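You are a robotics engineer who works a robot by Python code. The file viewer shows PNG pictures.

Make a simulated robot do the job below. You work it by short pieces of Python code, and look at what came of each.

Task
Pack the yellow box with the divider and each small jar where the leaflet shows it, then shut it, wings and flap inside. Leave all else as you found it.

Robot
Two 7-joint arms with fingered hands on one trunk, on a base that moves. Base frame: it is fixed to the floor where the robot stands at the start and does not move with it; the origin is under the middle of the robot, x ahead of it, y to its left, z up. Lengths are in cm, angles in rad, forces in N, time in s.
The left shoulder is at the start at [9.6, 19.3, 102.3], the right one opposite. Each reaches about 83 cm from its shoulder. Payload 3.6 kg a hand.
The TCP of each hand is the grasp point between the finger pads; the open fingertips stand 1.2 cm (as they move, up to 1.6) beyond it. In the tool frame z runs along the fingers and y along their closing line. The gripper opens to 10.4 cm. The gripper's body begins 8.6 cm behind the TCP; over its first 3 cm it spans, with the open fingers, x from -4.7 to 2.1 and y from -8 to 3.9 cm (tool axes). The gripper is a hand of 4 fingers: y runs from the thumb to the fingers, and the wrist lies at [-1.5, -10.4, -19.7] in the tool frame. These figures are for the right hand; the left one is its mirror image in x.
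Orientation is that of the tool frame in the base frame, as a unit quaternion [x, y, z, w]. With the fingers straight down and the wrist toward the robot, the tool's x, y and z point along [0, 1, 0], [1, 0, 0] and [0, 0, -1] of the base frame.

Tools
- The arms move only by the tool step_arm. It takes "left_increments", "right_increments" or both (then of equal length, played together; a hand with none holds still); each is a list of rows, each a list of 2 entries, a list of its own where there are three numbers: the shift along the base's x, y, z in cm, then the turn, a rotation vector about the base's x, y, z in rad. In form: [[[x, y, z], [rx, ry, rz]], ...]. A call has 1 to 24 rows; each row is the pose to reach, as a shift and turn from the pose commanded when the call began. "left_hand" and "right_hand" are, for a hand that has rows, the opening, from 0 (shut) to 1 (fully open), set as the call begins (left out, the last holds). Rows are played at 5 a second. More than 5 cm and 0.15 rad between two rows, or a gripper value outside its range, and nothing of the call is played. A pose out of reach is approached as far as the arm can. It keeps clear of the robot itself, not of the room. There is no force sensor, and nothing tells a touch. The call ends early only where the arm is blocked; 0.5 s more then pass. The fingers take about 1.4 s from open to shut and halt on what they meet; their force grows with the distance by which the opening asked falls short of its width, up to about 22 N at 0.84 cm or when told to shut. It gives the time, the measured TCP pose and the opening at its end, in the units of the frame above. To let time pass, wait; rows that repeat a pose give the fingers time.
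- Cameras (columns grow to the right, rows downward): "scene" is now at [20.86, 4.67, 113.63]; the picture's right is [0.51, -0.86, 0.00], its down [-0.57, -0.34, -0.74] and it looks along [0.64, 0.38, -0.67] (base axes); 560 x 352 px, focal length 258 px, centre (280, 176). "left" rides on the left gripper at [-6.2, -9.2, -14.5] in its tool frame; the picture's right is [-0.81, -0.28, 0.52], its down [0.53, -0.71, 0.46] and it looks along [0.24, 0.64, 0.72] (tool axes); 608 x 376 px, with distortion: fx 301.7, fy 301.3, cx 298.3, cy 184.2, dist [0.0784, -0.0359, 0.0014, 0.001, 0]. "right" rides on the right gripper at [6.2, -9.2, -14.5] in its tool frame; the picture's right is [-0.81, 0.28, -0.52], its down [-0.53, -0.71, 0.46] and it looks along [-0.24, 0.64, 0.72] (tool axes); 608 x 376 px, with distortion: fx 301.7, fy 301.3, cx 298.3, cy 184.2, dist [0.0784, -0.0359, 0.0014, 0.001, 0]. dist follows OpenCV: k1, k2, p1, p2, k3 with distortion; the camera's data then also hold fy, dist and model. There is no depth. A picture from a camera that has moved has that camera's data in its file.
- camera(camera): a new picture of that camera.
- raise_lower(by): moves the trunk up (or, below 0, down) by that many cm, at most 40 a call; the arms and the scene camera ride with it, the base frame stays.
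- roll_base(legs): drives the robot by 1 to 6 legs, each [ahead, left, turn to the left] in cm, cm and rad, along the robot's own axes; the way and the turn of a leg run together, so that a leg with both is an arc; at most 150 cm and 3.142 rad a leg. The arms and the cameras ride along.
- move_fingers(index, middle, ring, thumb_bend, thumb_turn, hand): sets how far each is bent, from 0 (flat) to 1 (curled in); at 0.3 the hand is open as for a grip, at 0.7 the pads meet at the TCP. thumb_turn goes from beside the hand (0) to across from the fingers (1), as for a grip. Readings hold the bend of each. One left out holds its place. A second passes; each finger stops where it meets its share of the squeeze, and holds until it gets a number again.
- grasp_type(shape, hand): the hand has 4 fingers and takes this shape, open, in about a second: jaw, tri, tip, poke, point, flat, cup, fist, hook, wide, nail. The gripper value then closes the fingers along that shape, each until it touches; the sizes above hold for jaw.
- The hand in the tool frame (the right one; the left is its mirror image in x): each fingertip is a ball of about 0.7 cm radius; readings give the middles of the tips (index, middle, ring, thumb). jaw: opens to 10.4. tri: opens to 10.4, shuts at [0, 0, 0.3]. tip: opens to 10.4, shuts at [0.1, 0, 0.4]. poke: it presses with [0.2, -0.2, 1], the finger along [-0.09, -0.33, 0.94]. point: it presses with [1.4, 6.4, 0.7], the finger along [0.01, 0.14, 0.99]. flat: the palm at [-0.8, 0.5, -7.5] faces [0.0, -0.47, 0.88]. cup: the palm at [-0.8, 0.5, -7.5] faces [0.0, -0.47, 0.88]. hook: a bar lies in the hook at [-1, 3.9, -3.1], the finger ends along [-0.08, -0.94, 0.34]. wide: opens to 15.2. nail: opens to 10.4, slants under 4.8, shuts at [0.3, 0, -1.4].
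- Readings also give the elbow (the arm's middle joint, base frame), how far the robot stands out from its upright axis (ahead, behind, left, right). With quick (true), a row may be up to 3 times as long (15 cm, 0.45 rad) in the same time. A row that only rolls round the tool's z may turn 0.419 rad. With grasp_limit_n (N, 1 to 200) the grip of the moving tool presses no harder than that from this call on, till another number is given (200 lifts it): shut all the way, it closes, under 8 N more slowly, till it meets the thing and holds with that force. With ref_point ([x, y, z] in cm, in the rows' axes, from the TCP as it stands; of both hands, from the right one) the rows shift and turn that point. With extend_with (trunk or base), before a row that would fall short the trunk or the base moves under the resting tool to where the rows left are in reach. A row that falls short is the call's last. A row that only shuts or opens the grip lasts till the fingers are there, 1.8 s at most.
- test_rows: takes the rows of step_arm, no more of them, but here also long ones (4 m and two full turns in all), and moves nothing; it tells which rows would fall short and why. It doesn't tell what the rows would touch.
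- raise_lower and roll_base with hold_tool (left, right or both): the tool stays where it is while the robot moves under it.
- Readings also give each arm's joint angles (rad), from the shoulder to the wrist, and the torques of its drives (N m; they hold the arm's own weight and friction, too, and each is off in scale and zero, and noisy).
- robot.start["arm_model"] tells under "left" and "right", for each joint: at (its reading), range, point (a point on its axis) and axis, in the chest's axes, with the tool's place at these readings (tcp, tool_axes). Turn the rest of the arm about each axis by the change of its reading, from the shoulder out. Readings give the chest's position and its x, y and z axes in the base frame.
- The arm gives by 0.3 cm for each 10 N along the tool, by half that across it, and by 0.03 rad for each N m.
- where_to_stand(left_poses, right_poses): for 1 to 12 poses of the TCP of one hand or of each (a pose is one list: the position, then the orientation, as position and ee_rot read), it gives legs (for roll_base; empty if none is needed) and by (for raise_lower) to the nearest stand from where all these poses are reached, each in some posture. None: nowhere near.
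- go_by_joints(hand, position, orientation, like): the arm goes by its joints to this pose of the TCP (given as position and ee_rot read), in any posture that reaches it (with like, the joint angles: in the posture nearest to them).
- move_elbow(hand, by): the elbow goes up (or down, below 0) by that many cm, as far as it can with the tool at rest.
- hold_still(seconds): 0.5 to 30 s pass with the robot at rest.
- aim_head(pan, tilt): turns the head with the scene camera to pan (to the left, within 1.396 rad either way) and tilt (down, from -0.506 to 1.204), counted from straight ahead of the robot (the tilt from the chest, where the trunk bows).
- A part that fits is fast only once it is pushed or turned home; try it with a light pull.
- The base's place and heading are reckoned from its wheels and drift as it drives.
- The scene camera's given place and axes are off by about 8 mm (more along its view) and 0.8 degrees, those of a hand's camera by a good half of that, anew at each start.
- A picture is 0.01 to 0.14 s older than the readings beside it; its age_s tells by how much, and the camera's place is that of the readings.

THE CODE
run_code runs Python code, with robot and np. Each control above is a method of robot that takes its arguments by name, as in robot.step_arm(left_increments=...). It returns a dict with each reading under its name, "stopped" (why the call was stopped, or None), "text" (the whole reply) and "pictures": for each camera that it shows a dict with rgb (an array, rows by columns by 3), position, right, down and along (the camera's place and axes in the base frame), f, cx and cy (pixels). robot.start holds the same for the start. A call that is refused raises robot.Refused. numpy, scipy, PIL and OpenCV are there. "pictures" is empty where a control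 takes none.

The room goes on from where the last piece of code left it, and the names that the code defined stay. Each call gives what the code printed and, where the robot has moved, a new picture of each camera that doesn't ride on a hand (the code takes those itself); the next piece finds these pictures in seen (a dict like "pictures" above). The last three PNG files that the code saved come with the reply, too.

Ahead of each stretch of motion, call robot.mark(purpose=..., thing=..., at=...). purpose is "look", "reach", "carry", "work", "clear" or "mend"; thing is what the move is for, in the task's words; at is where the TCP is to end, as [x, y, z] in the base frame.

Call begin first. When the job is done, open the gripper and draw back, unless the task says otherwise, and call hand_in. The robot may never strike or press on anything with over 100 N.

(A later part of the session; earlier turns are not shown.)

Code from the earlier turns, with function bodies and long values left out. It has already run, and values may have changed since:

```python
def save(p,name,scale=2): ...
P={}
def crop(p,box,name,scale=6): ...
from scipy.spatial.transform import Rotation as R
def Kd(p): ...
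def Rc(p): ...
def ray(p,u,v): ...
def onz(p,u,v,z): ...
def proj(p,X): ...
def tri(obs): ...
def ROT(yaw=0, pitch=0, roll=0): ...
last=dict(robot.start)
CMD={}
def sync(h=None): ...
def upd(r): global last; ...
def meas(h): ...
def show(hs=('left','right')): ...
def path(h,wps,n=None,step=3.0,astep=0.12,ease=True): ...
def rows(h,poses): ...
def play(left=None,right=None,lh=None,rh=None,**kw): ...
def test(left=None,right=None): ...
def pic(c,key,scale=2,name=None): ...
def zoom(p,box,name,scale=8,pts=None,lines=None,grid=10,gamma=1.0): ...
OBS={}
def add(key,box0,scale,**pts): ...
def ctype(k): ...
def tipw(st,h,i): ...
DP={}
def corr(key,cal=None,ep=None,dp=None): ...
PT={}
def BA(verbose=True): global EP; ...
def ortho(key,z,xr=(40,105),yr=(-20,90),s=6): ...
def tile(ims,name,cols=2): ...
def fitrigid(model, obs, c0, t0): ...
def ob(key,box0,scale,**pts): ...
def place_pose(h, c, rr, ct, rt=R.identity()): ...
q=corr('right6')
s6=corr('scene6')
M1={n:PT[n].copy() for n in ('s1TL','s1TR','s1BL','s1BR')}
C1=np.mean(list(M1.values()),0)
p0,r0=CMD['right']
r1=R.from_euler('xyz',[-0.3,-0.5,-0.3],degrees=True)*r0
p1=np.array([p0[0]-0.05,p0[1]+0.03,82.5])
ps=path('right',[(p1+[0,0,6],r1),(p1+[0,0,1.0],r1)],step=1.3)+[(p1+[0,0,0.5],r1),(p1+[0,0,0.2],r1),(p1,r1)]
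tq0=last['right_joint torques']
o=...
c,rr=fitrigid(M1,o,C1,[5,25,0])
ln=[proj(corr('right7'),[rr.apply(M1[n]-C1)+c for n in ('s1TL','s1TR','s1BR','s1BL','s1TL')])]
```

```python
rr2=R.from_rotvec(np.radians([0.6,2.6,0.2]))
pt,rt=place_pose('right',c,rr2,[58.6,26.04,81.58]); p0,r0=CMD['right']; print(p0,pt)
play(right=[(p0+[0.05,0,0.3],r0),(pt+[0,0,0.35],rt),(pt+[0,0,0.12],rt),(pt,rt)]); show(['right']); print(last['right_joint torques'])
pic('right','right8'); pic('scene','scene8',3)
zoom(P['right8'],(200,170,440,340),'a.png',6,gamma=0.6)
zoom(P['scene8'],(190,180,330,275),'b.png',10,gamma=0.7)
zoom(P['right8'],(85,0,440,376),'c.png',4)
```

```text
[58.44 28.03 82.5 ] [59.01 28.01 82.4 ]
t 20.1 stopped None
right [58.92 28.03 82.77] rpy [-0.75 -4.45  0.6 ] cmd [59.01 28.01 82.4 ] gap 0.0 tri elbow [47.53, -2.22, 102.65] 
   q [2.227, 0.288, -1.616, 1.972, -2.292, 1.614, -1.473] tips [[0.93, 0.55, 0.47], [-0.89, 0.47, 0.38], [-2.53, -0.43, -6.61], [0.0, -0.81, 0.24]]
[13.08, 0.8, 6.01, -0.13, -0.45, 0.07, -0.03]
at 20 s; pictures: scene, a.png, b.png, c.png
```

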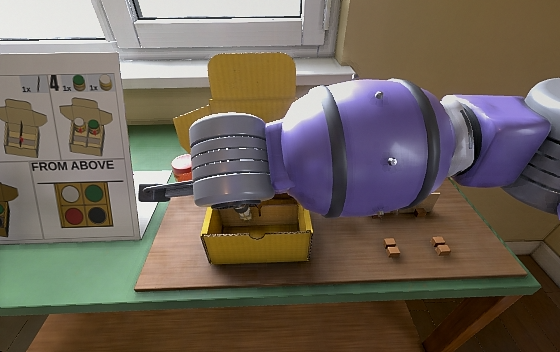

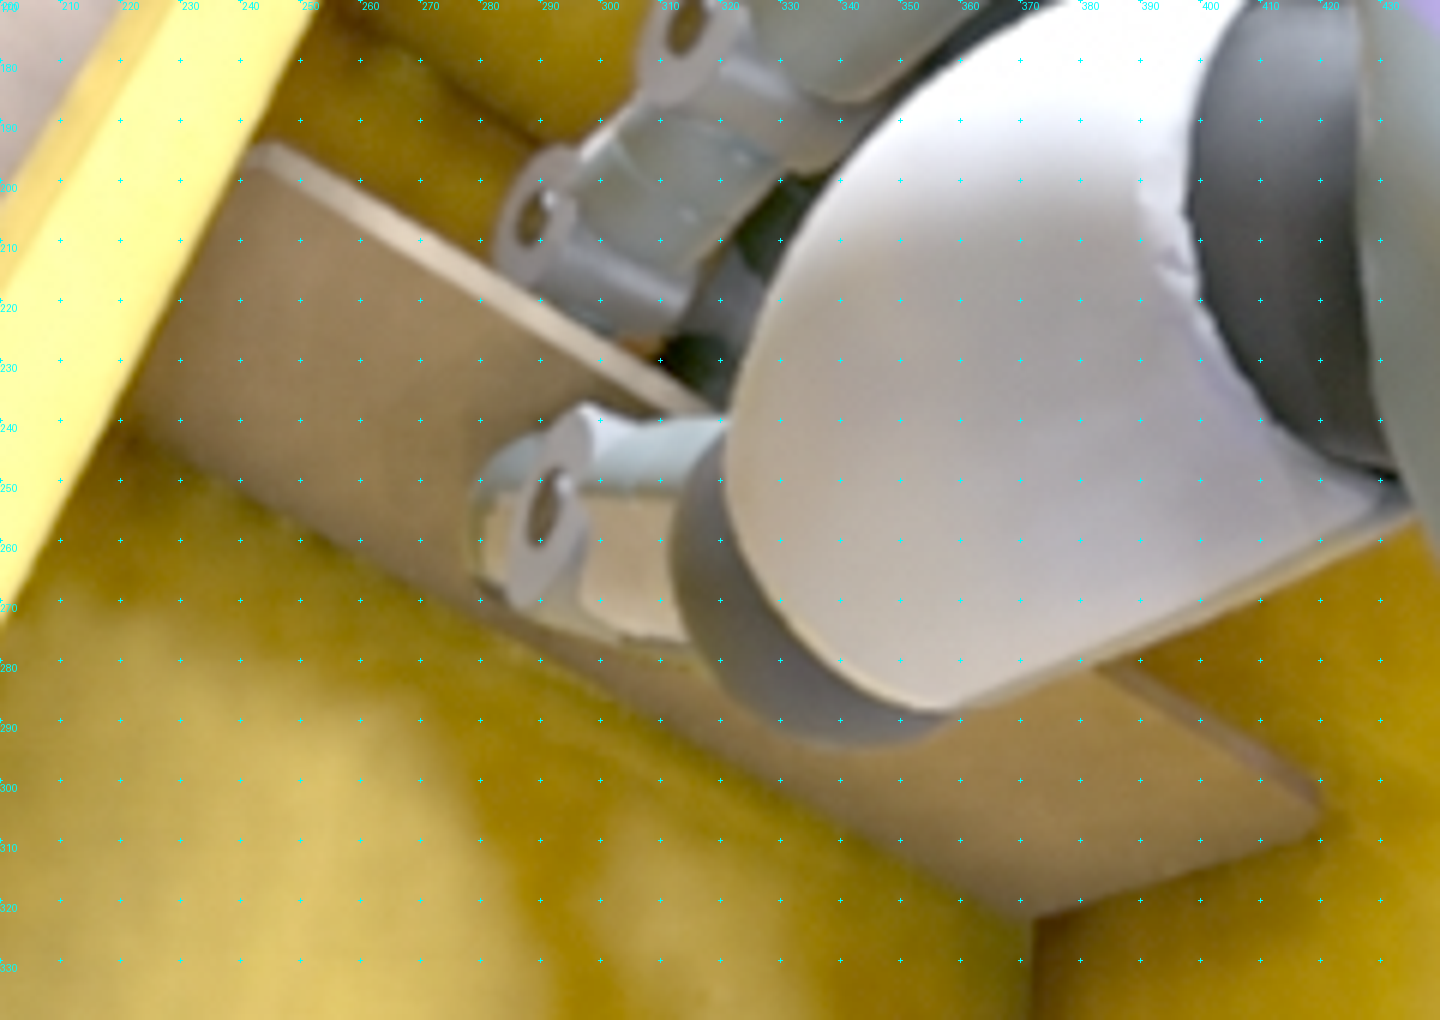

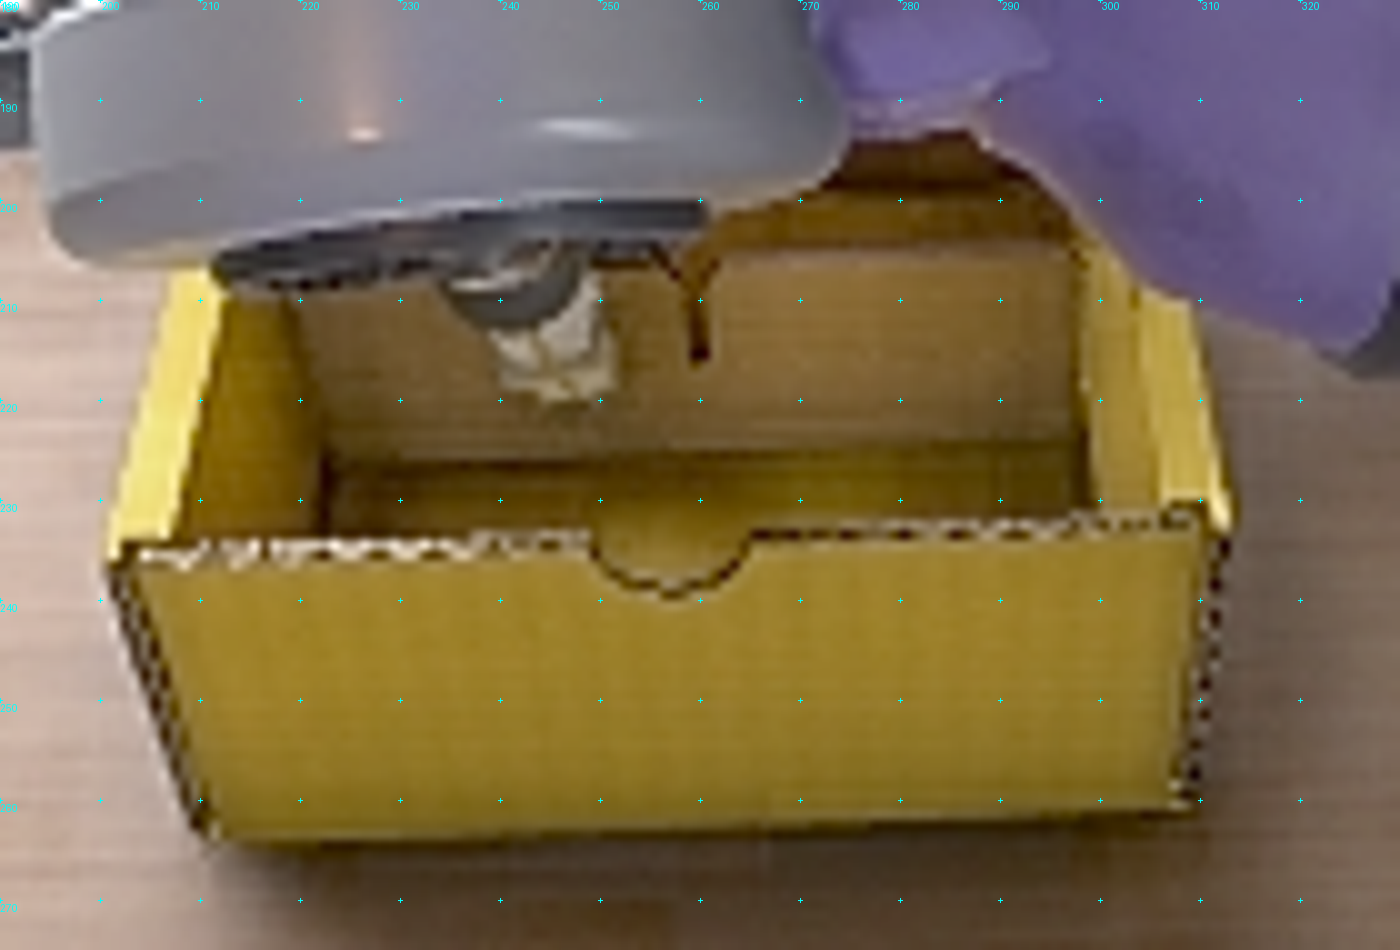

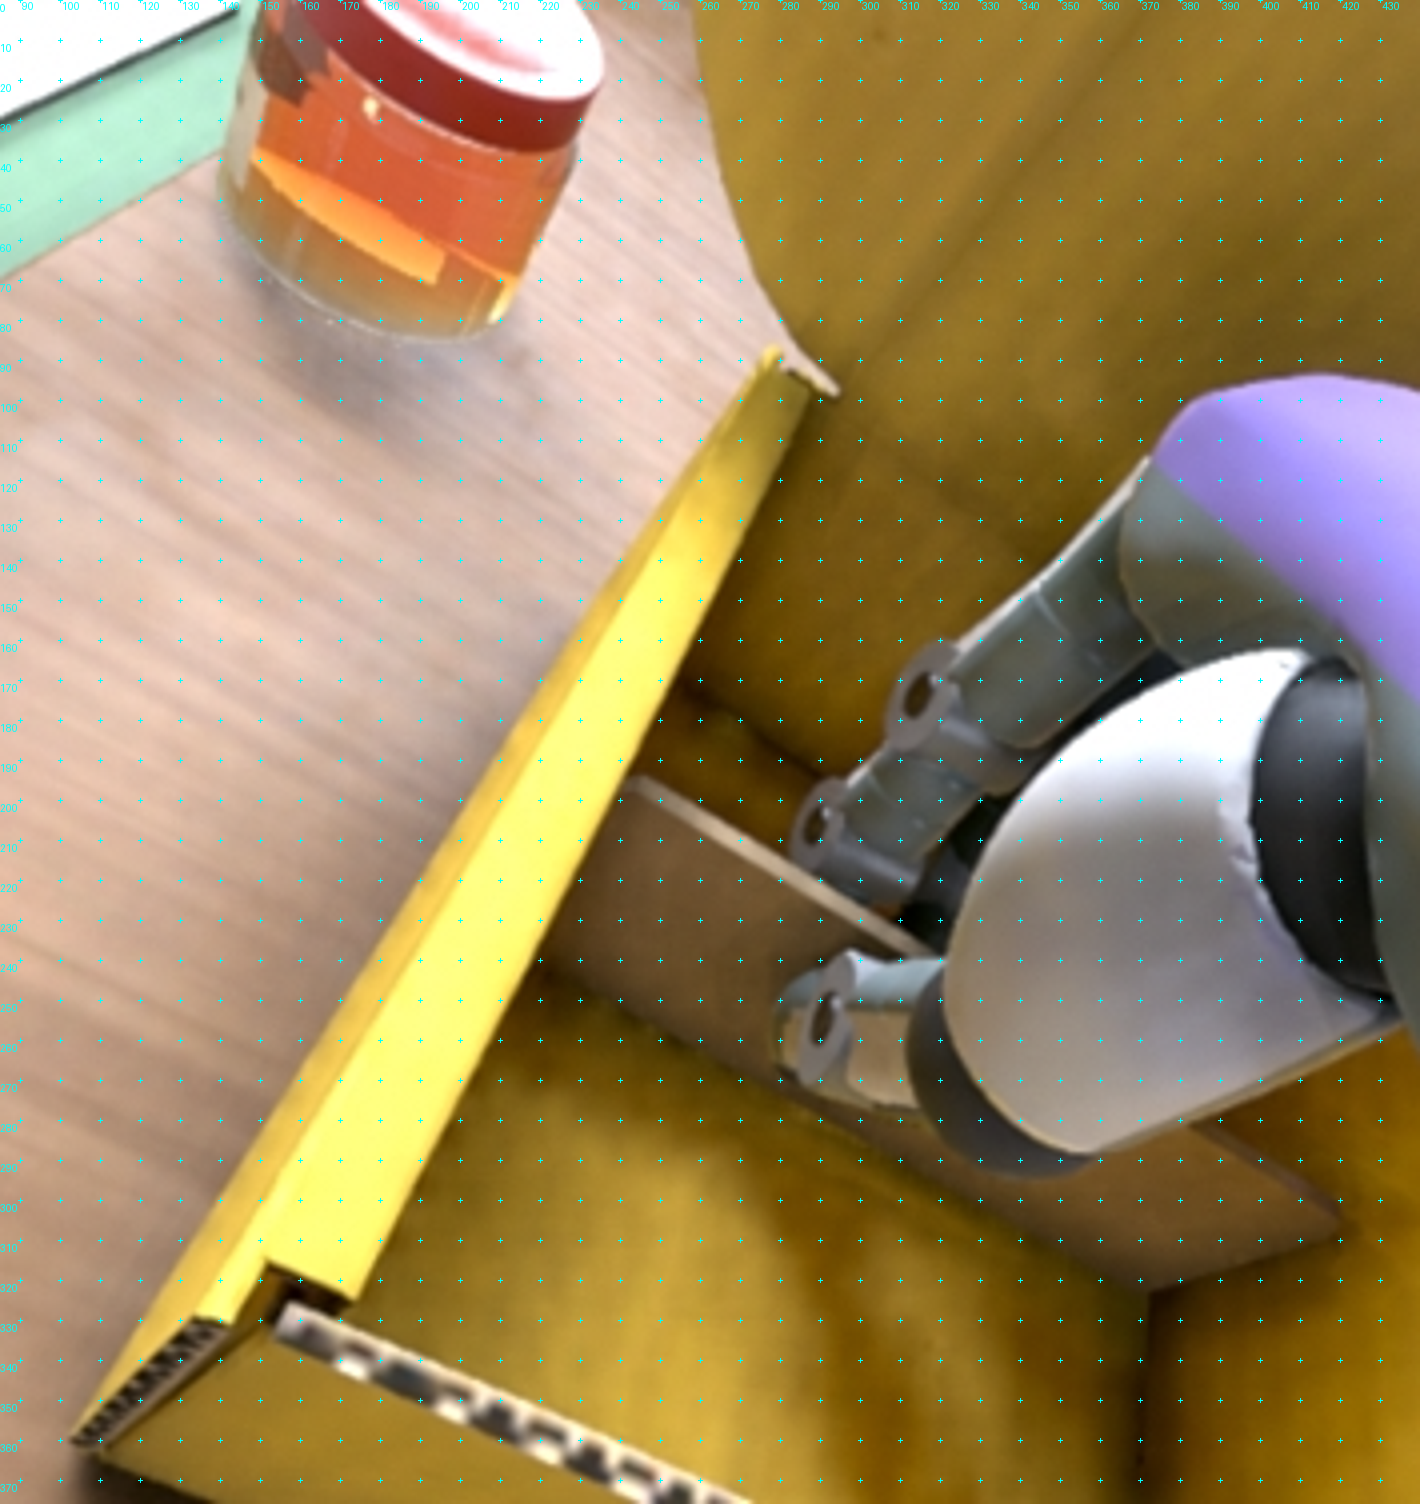

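```python
add('right8',(85,0),4,hingeL=(840,393),wLbo=(774,345),wLfi=(357,1300))
add('scene8',(190,180),10,wLfi=(172,541),wRfi=(1167,502),wLfo=(110,546),wRfo=(1229,528),fbl=(214,844),fbr=(1178,808),notchL=(592,544),notchR=(750,536))
BA(False)
o=ob('right8',(200,170),6,s1TL=(273,156),s1TR=(1321,802),s1BR=(1030,920))+ob('scene8',(190,180),10,s1TR=(1066,242),s1BL=(326,462),s1BR=(1082,437))
c,rr=fitrigid(M1,o,C1,[5,25,0])
for n in M1: print(n,rr.apply(M1[n]-C1)+c)
print(tri([(corr(k),u,v) for k,n,u,v in o if n=='s1TR']),tri([(corr(k),u,v) for k,n,u,v in o if n=='s1BR']))
print(DP['right8'],DP['right7'], last['right_position'])
```

```text
rms 0.5128651971090861 EP [-0.13  0.09 -0.15]
scene [ 0.14 -0.37 -0.61  0.73  0.48  0.49] +- [0.17 0.14 0.21 0.17 0.18 0.12]
left [ 0.12  0.15 -0.44  0.31 -0.23  0.58] +- [0.17 0.18 0.23 0.26 0.21 0.22]
right [-0.04  0.1   0.48  0.02  0.29 -0.19] +- [0.09 0.09 0.23 0.17 0.18 0.14]
big {('right0', 's1slot'): [-1.7, -0.2]}
centre [58.74 26.05 81.63] rot deg [0.05 0.62 0.1 ] sd [0.05 0.03 0.06] [0.34 0.55 0.34] res [-0.3 -0.   0.8 -0.3 -0.7  0.1  0.6  0.6  0.6 -0.2 -0.2  0. ]
s1TL [58.62 32.32 83.9 ]
s1TR [59.03 19.81 83.89]
s1BL [58.48 32.57 79.37]
s1BR [58.84 19.48 79.34]
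(array([59.  , 19.91, 83.97]), [0.07, 0.07]) (array([58.84, 19.45, 79.36]), [0.02, 0.02])
[-0.    0.01 -0.01 -0.   -0.01 -0.01] [ 0.04  0.03  0.    0.   -0.   -0.06] [58.92, 28.03, 82.77]
at 20 s; pictures: none, as the robot has not moved
```

```python
robot.mark(purpose='clear',thing='divider strip with the slot up',at=[58.9,28,91])
play(right=[CMD['right']],rh=0.12); show(['right'])
pic('right','right9'); pic('scene','scene9',3)
W1={n:rr.apply(M1[n]-C1)+c for n in M1}
zoom(P['right9'],(200,170,440,340),'a.png',6,gamma=0.6,pts=proj(corr('right9'),list(W1.values())))
zoom(P['scene9'],(190,180,330,275),'b.png',10,gamma=0.7,pts=proj(corr('scene9'),list(W1.values())))
```

```text
t 21.5 stopped None
right [58.97 27.92 82.31] rpy [-0.75 -4.29  0.6 ] cmd [59.01 28.01 82.4 ] gap 1.23 tri elbow [47.71, -2.37, 102.84] 
   q [2.225, 0.29, -1.618, 1.972, -2.292, 1.613, -1.473] tips [[0.71, 1.34, 0.42], [-0.86, 1.3, 0.44], [-2.52, -0.74, -5.65], [-0.05, -1.41, 0.25]]
at 22 s; pictures: scene, scene9.png, a.png, b.png
```

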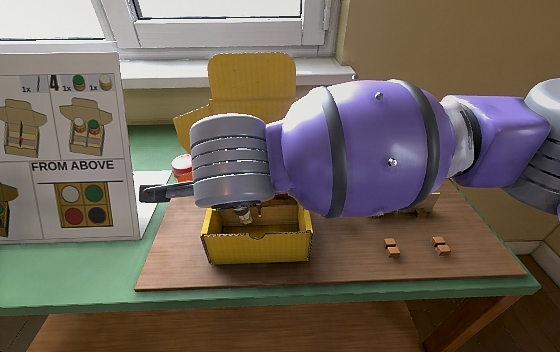

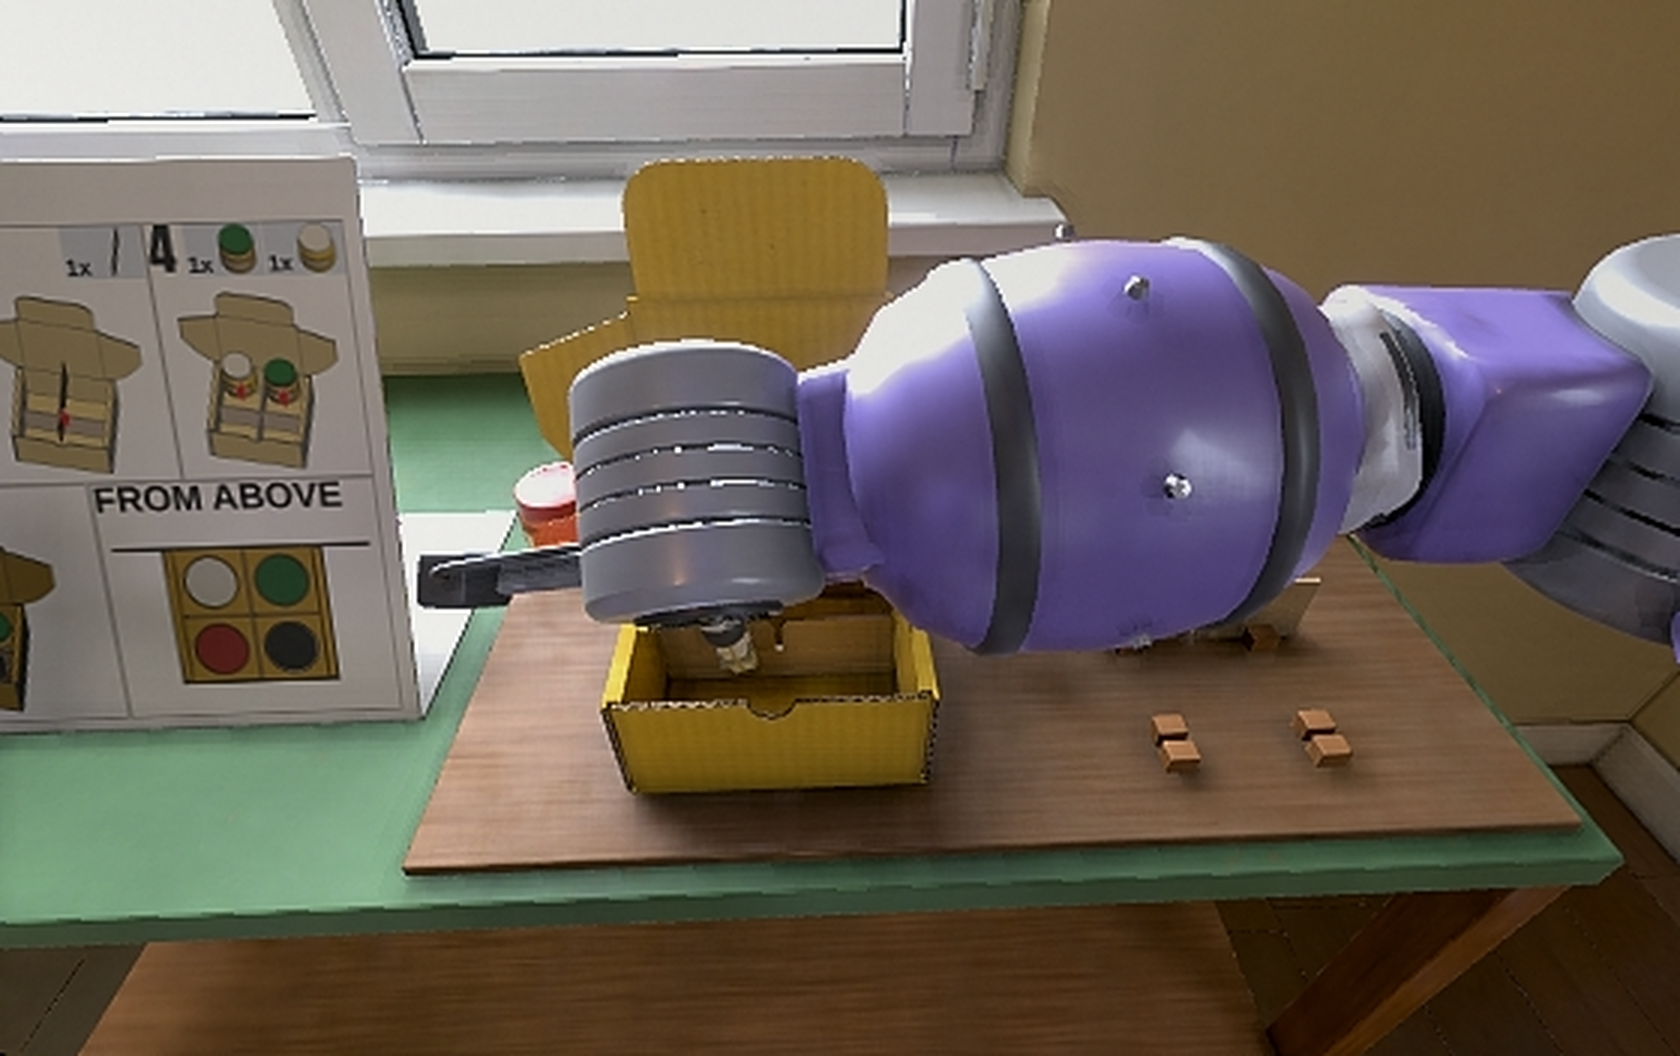

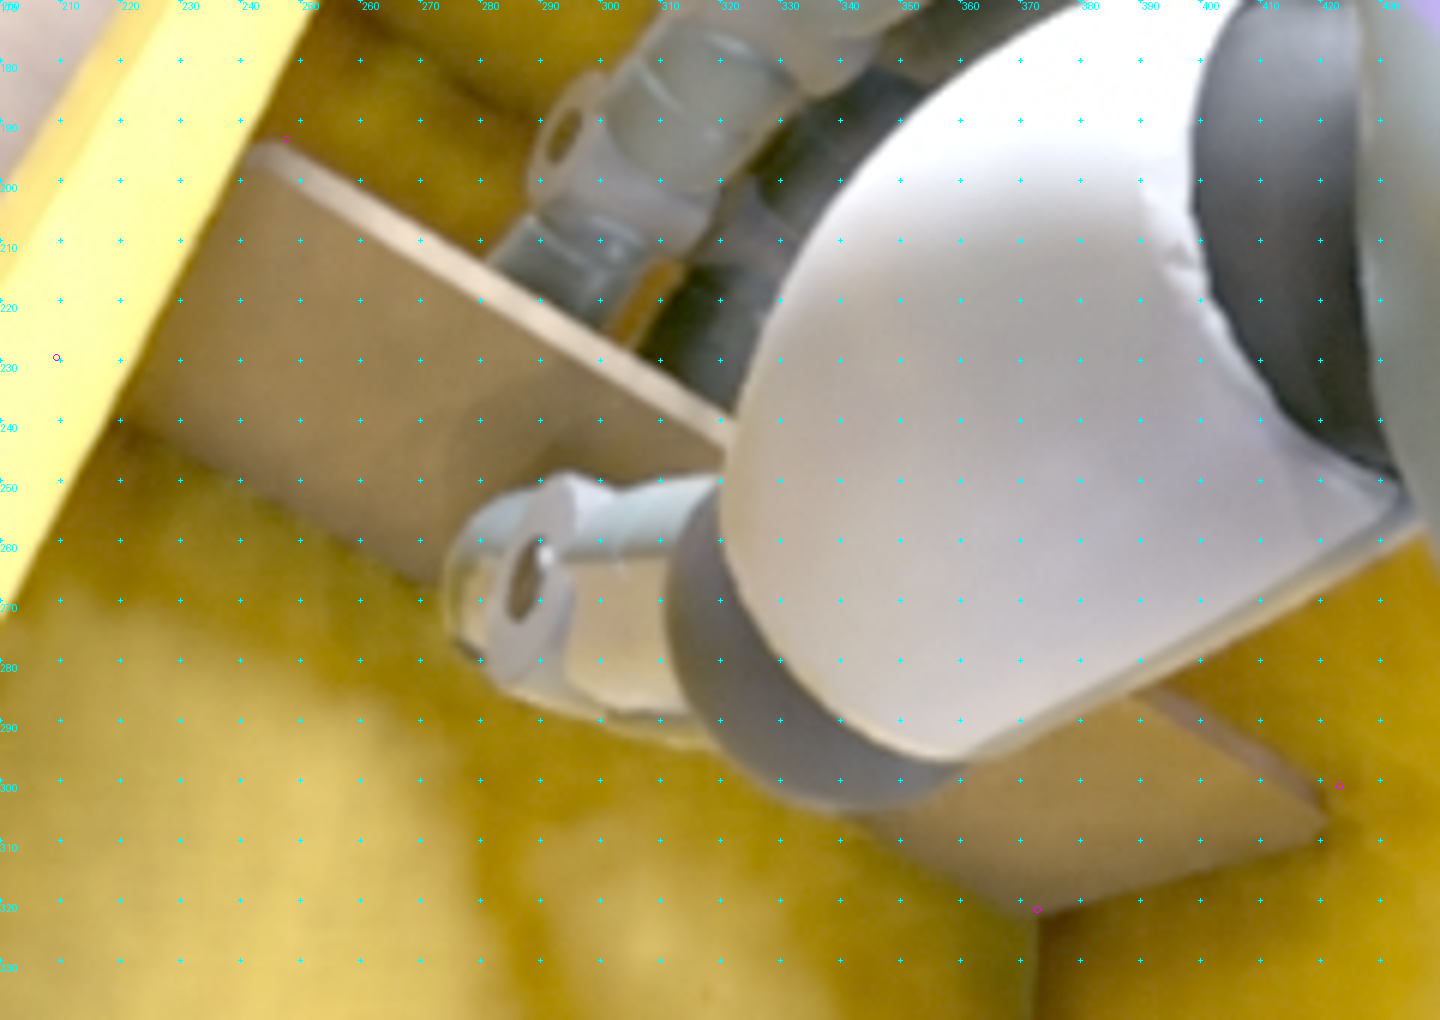

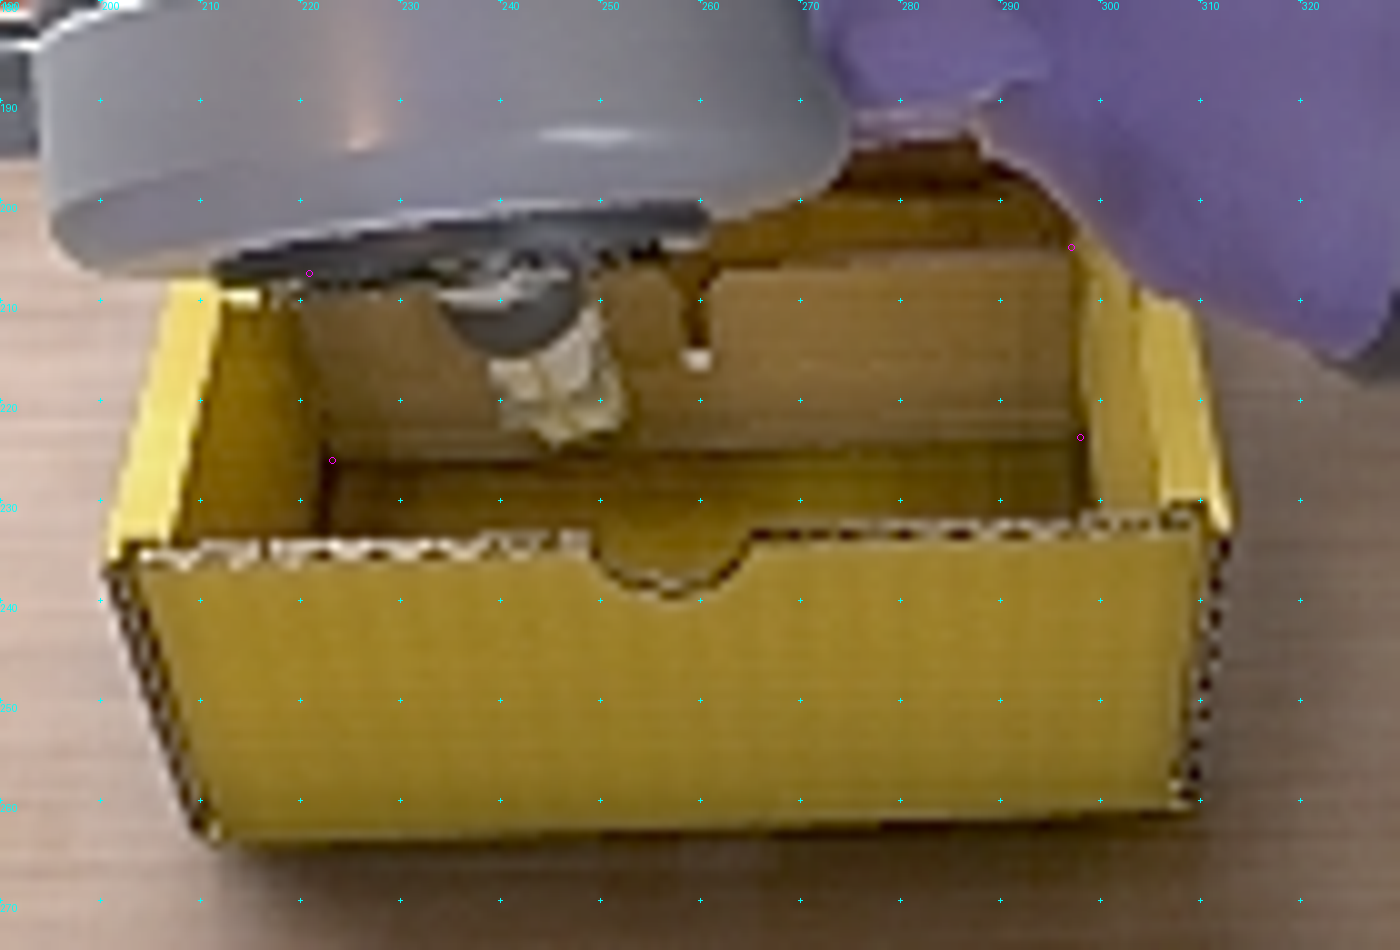

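```python
p0,r0=CMD['right']
play(right=path('right',[(p0+[0,0,3],r0),(p0+[-0.2,-0.3,6.5],r0)],step=1.8),rh=0.2)
robot.mark(purpose='reach',thing='divider strip with the slot down',at=[61.65,3.4,82.45])
ps=path('right',[([58.5,22,91],ROT(1.7)),([60.5,8,90],ROT(1.7)),([61.6,3.5,86.5],ROT(1.7)),([61.65,3.4,82.45],ROT(1.7))],step=3.0)
play(right=ps,rh=0.25); show(['right'])
pic('right','right10'); pic('scene','scene10',3)
zoom(P['right10'],(195,90,435,330),'a.png',5,pts=proj(corr('right10'),[PT[n] for n in ('s2TL','s2BL','s2TR','s2BR')]))
zoom(P['scene10'],(190,160,330,275),'b.png',10,gamma=0.7,pts=proj(corr('scene10'),list(W1.values())))
```

```text
t 25.9 stopped None
right [61.64  3.21 82.21] rpy [-0.08 -0.24  1.62] cmd [61.65  3.4  82.45] gap 2.52 tri elbow [34.2, -21.79, 101.39] 
   q [2.143, 1.061, -1.508, 2.112, -2.168, 1.267, -2.042] tips [[0.84, 2.0, 0.39], [-0.87, 2.03, 0.41], [-2.48, -0.65, -5.54], [-0.09, -2.06, 0.29]]
at 26 s; pictures: scene, scene10.png, a.png, b.png
```

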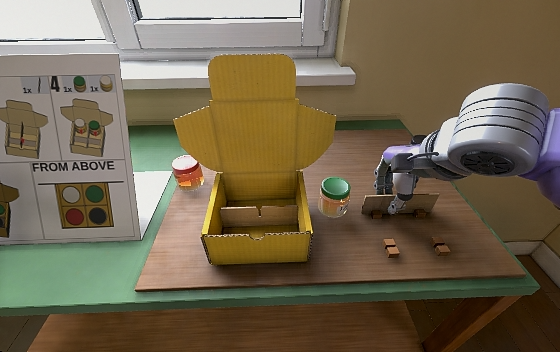

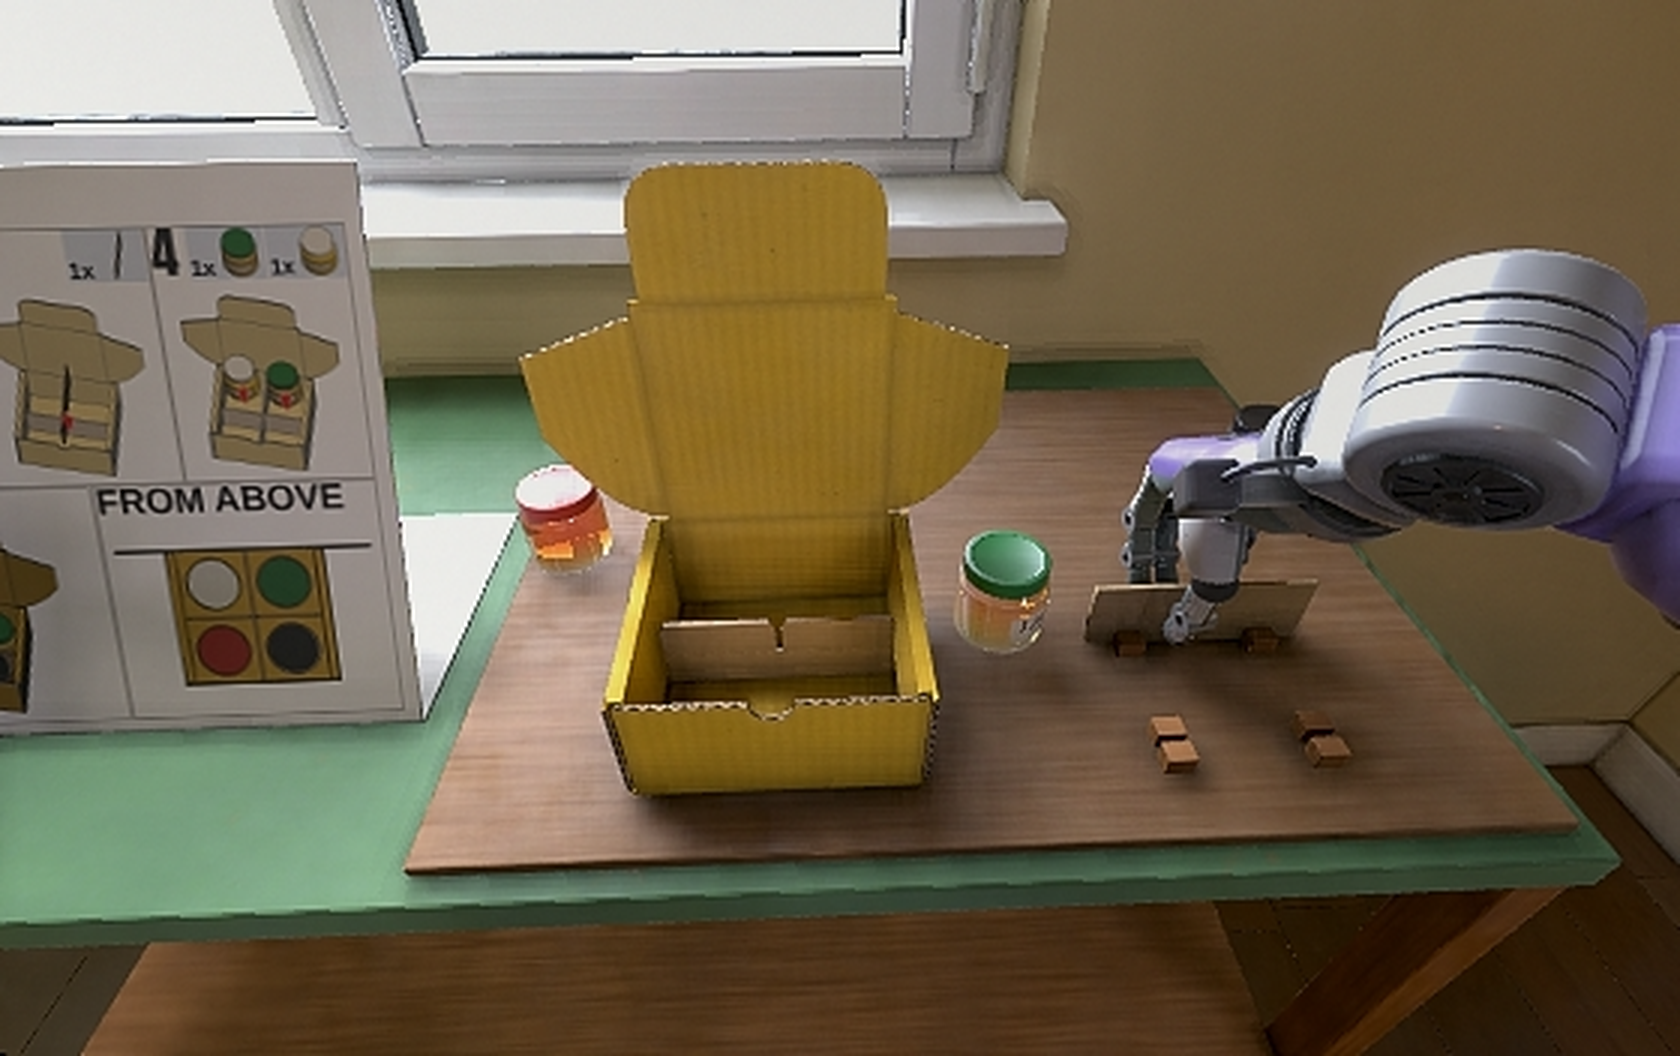

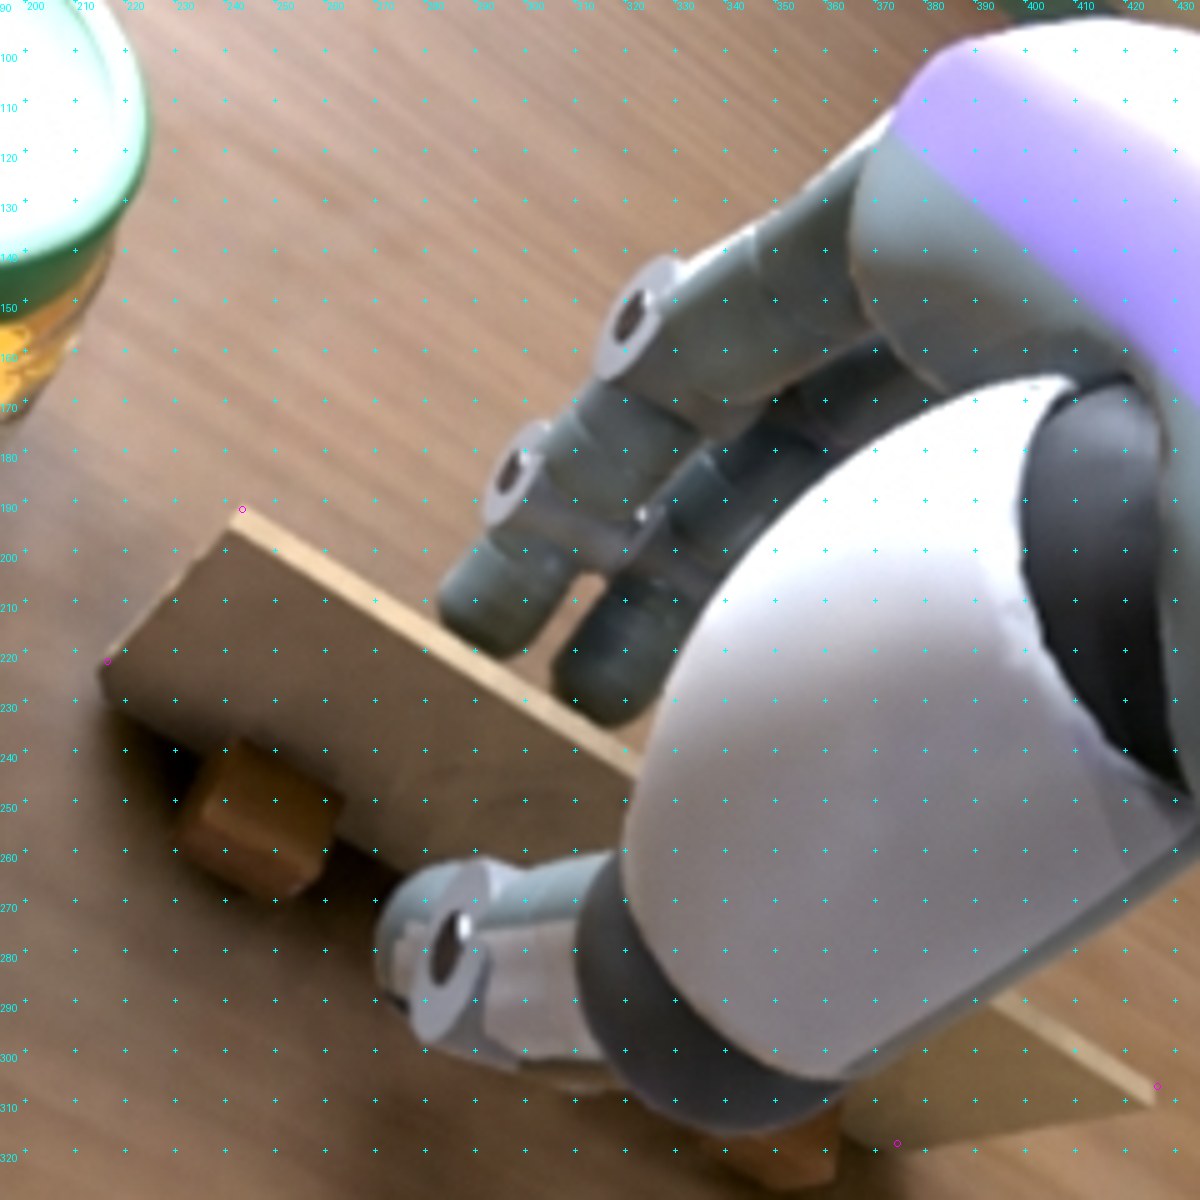

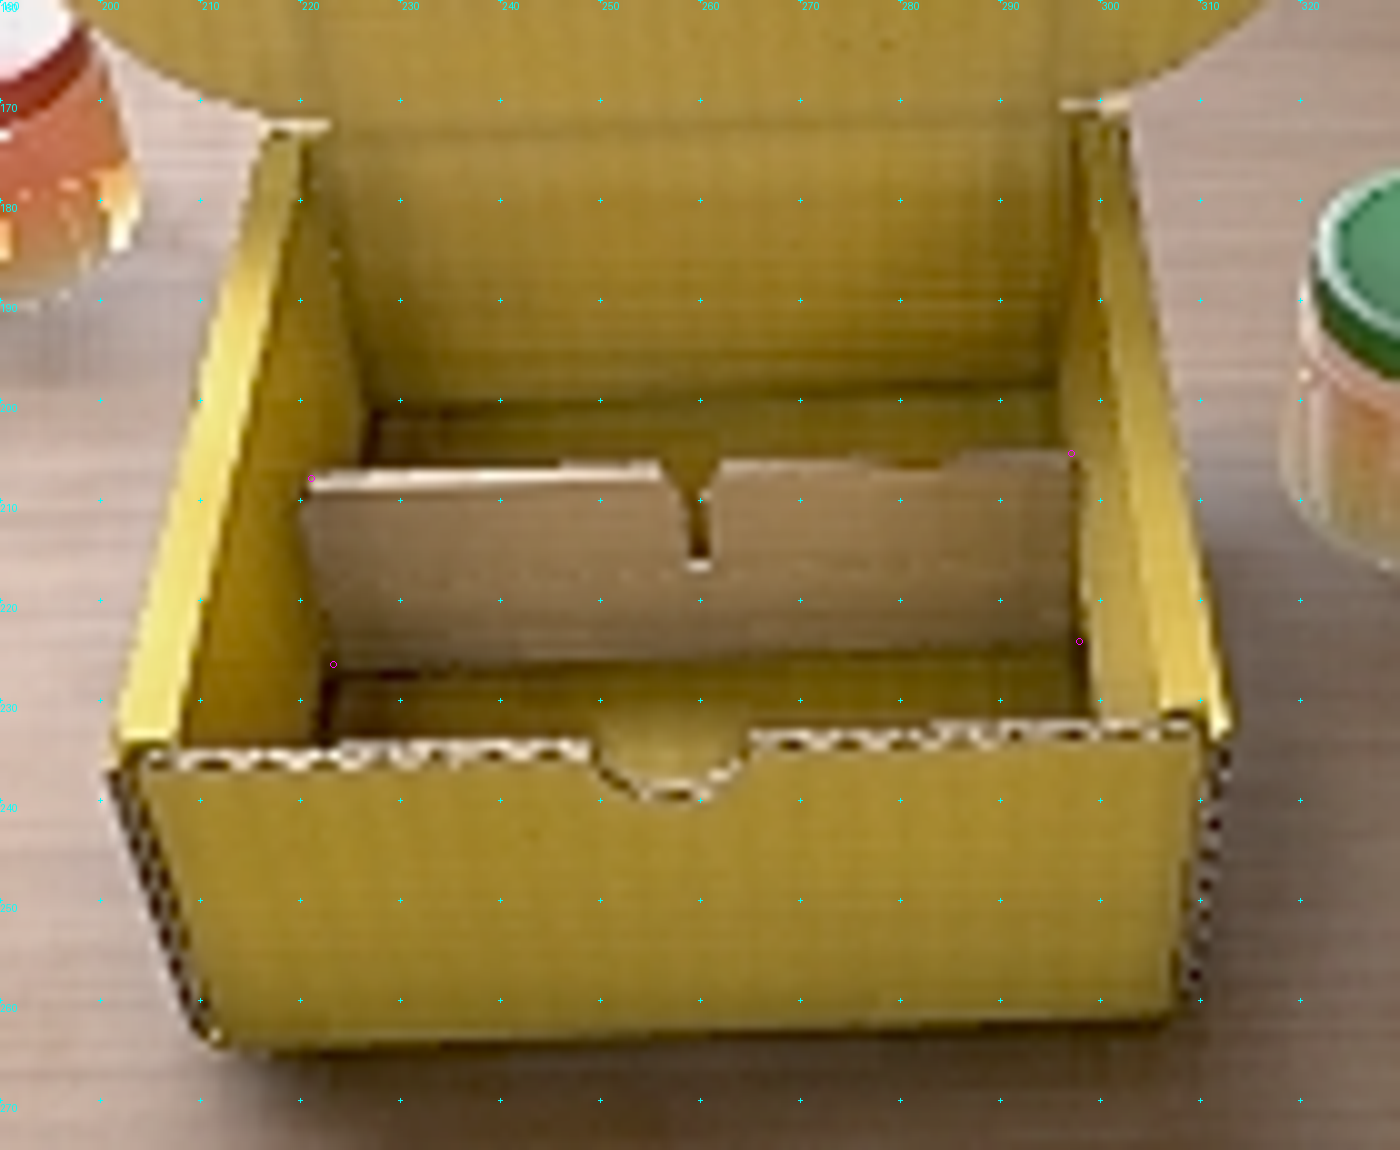

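```python
add('right10',(195,90),5,s2TL=(237,517),s2TR=(1155,1096),s2BL=(97,671))
play(right=[CMD['right']],rh=0.0,grasp_limit_n=12); show(['right'])
pic('right','right11')
robot.mark(purpose='carry',thing='divider strip with the slot down',at=[56.2,26,82.5])
p0,r0=CMD['right']
play(right=path('right',[(p0+[0,0,2],r0)],n=3,ease=False)+[])
ps=path('right',[(p0+[0.2,0,6.5],ROT(6)),([63.5,2.5,92],ROT(66))],step=2.5,astep=0.13)
test(right=ps); play(right=ps); show(['right'])
pic('right','right12'); pic('scene','scene12',3)
```

```text
t 27.4 stopped None
right [61.64  3.24 82.25] rpy [-0.08 -0.24  1.62] cmd [61.65  3.4  82.45] gap 0.0 tri elbow [34.2, -21.79, 101.39] 
   q [2.143, 1.061, -1.508, 2.114, -2.166, 1.269, -2.042] tips [[0.86, 0.66, 0.42], [-0.79, 0.73, 0.32], [-2.48, -0.72, -5.62], [-0.02, -0.64, 0.27]]
right hand would fall short: row 9, 10, 11, 12 (row 9: joint 7 at its end (1 is at the shoulder); short by 0.5 cm and 0.122 rad; another posture of the arm reaches the last pose; with extend_with the robot looks for a place from which the rows are in reach)
right fingertips at the last pose, as now bent (base frame): [[62.9, 3.6, 91.6], [64.6, 2.8, 91.6], [65.5, 1.0, 98.5], [63.2, 2.0, 91.7]]
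t 30.5 stopped None
right [62.78  2.69 91.69] rpy [ 0.71 -0.93 37.79] cmd [63.5  2.5 92. ] gap 0.0 tri elbow [33.5, -22.22, 102.02] 
   q [2.133, 1.079, -1.192, 1.857, -1.585, 1.22, -3.016] tips [[0.86, 0.66, 0.42], [-0.99, 0.73, 0.41], [-2.51, -0.46, -6.6], [0.01, -0.56, 0.28]]
at 30 s; pictures: scene, right11.png, right12.png, scene12.png
```

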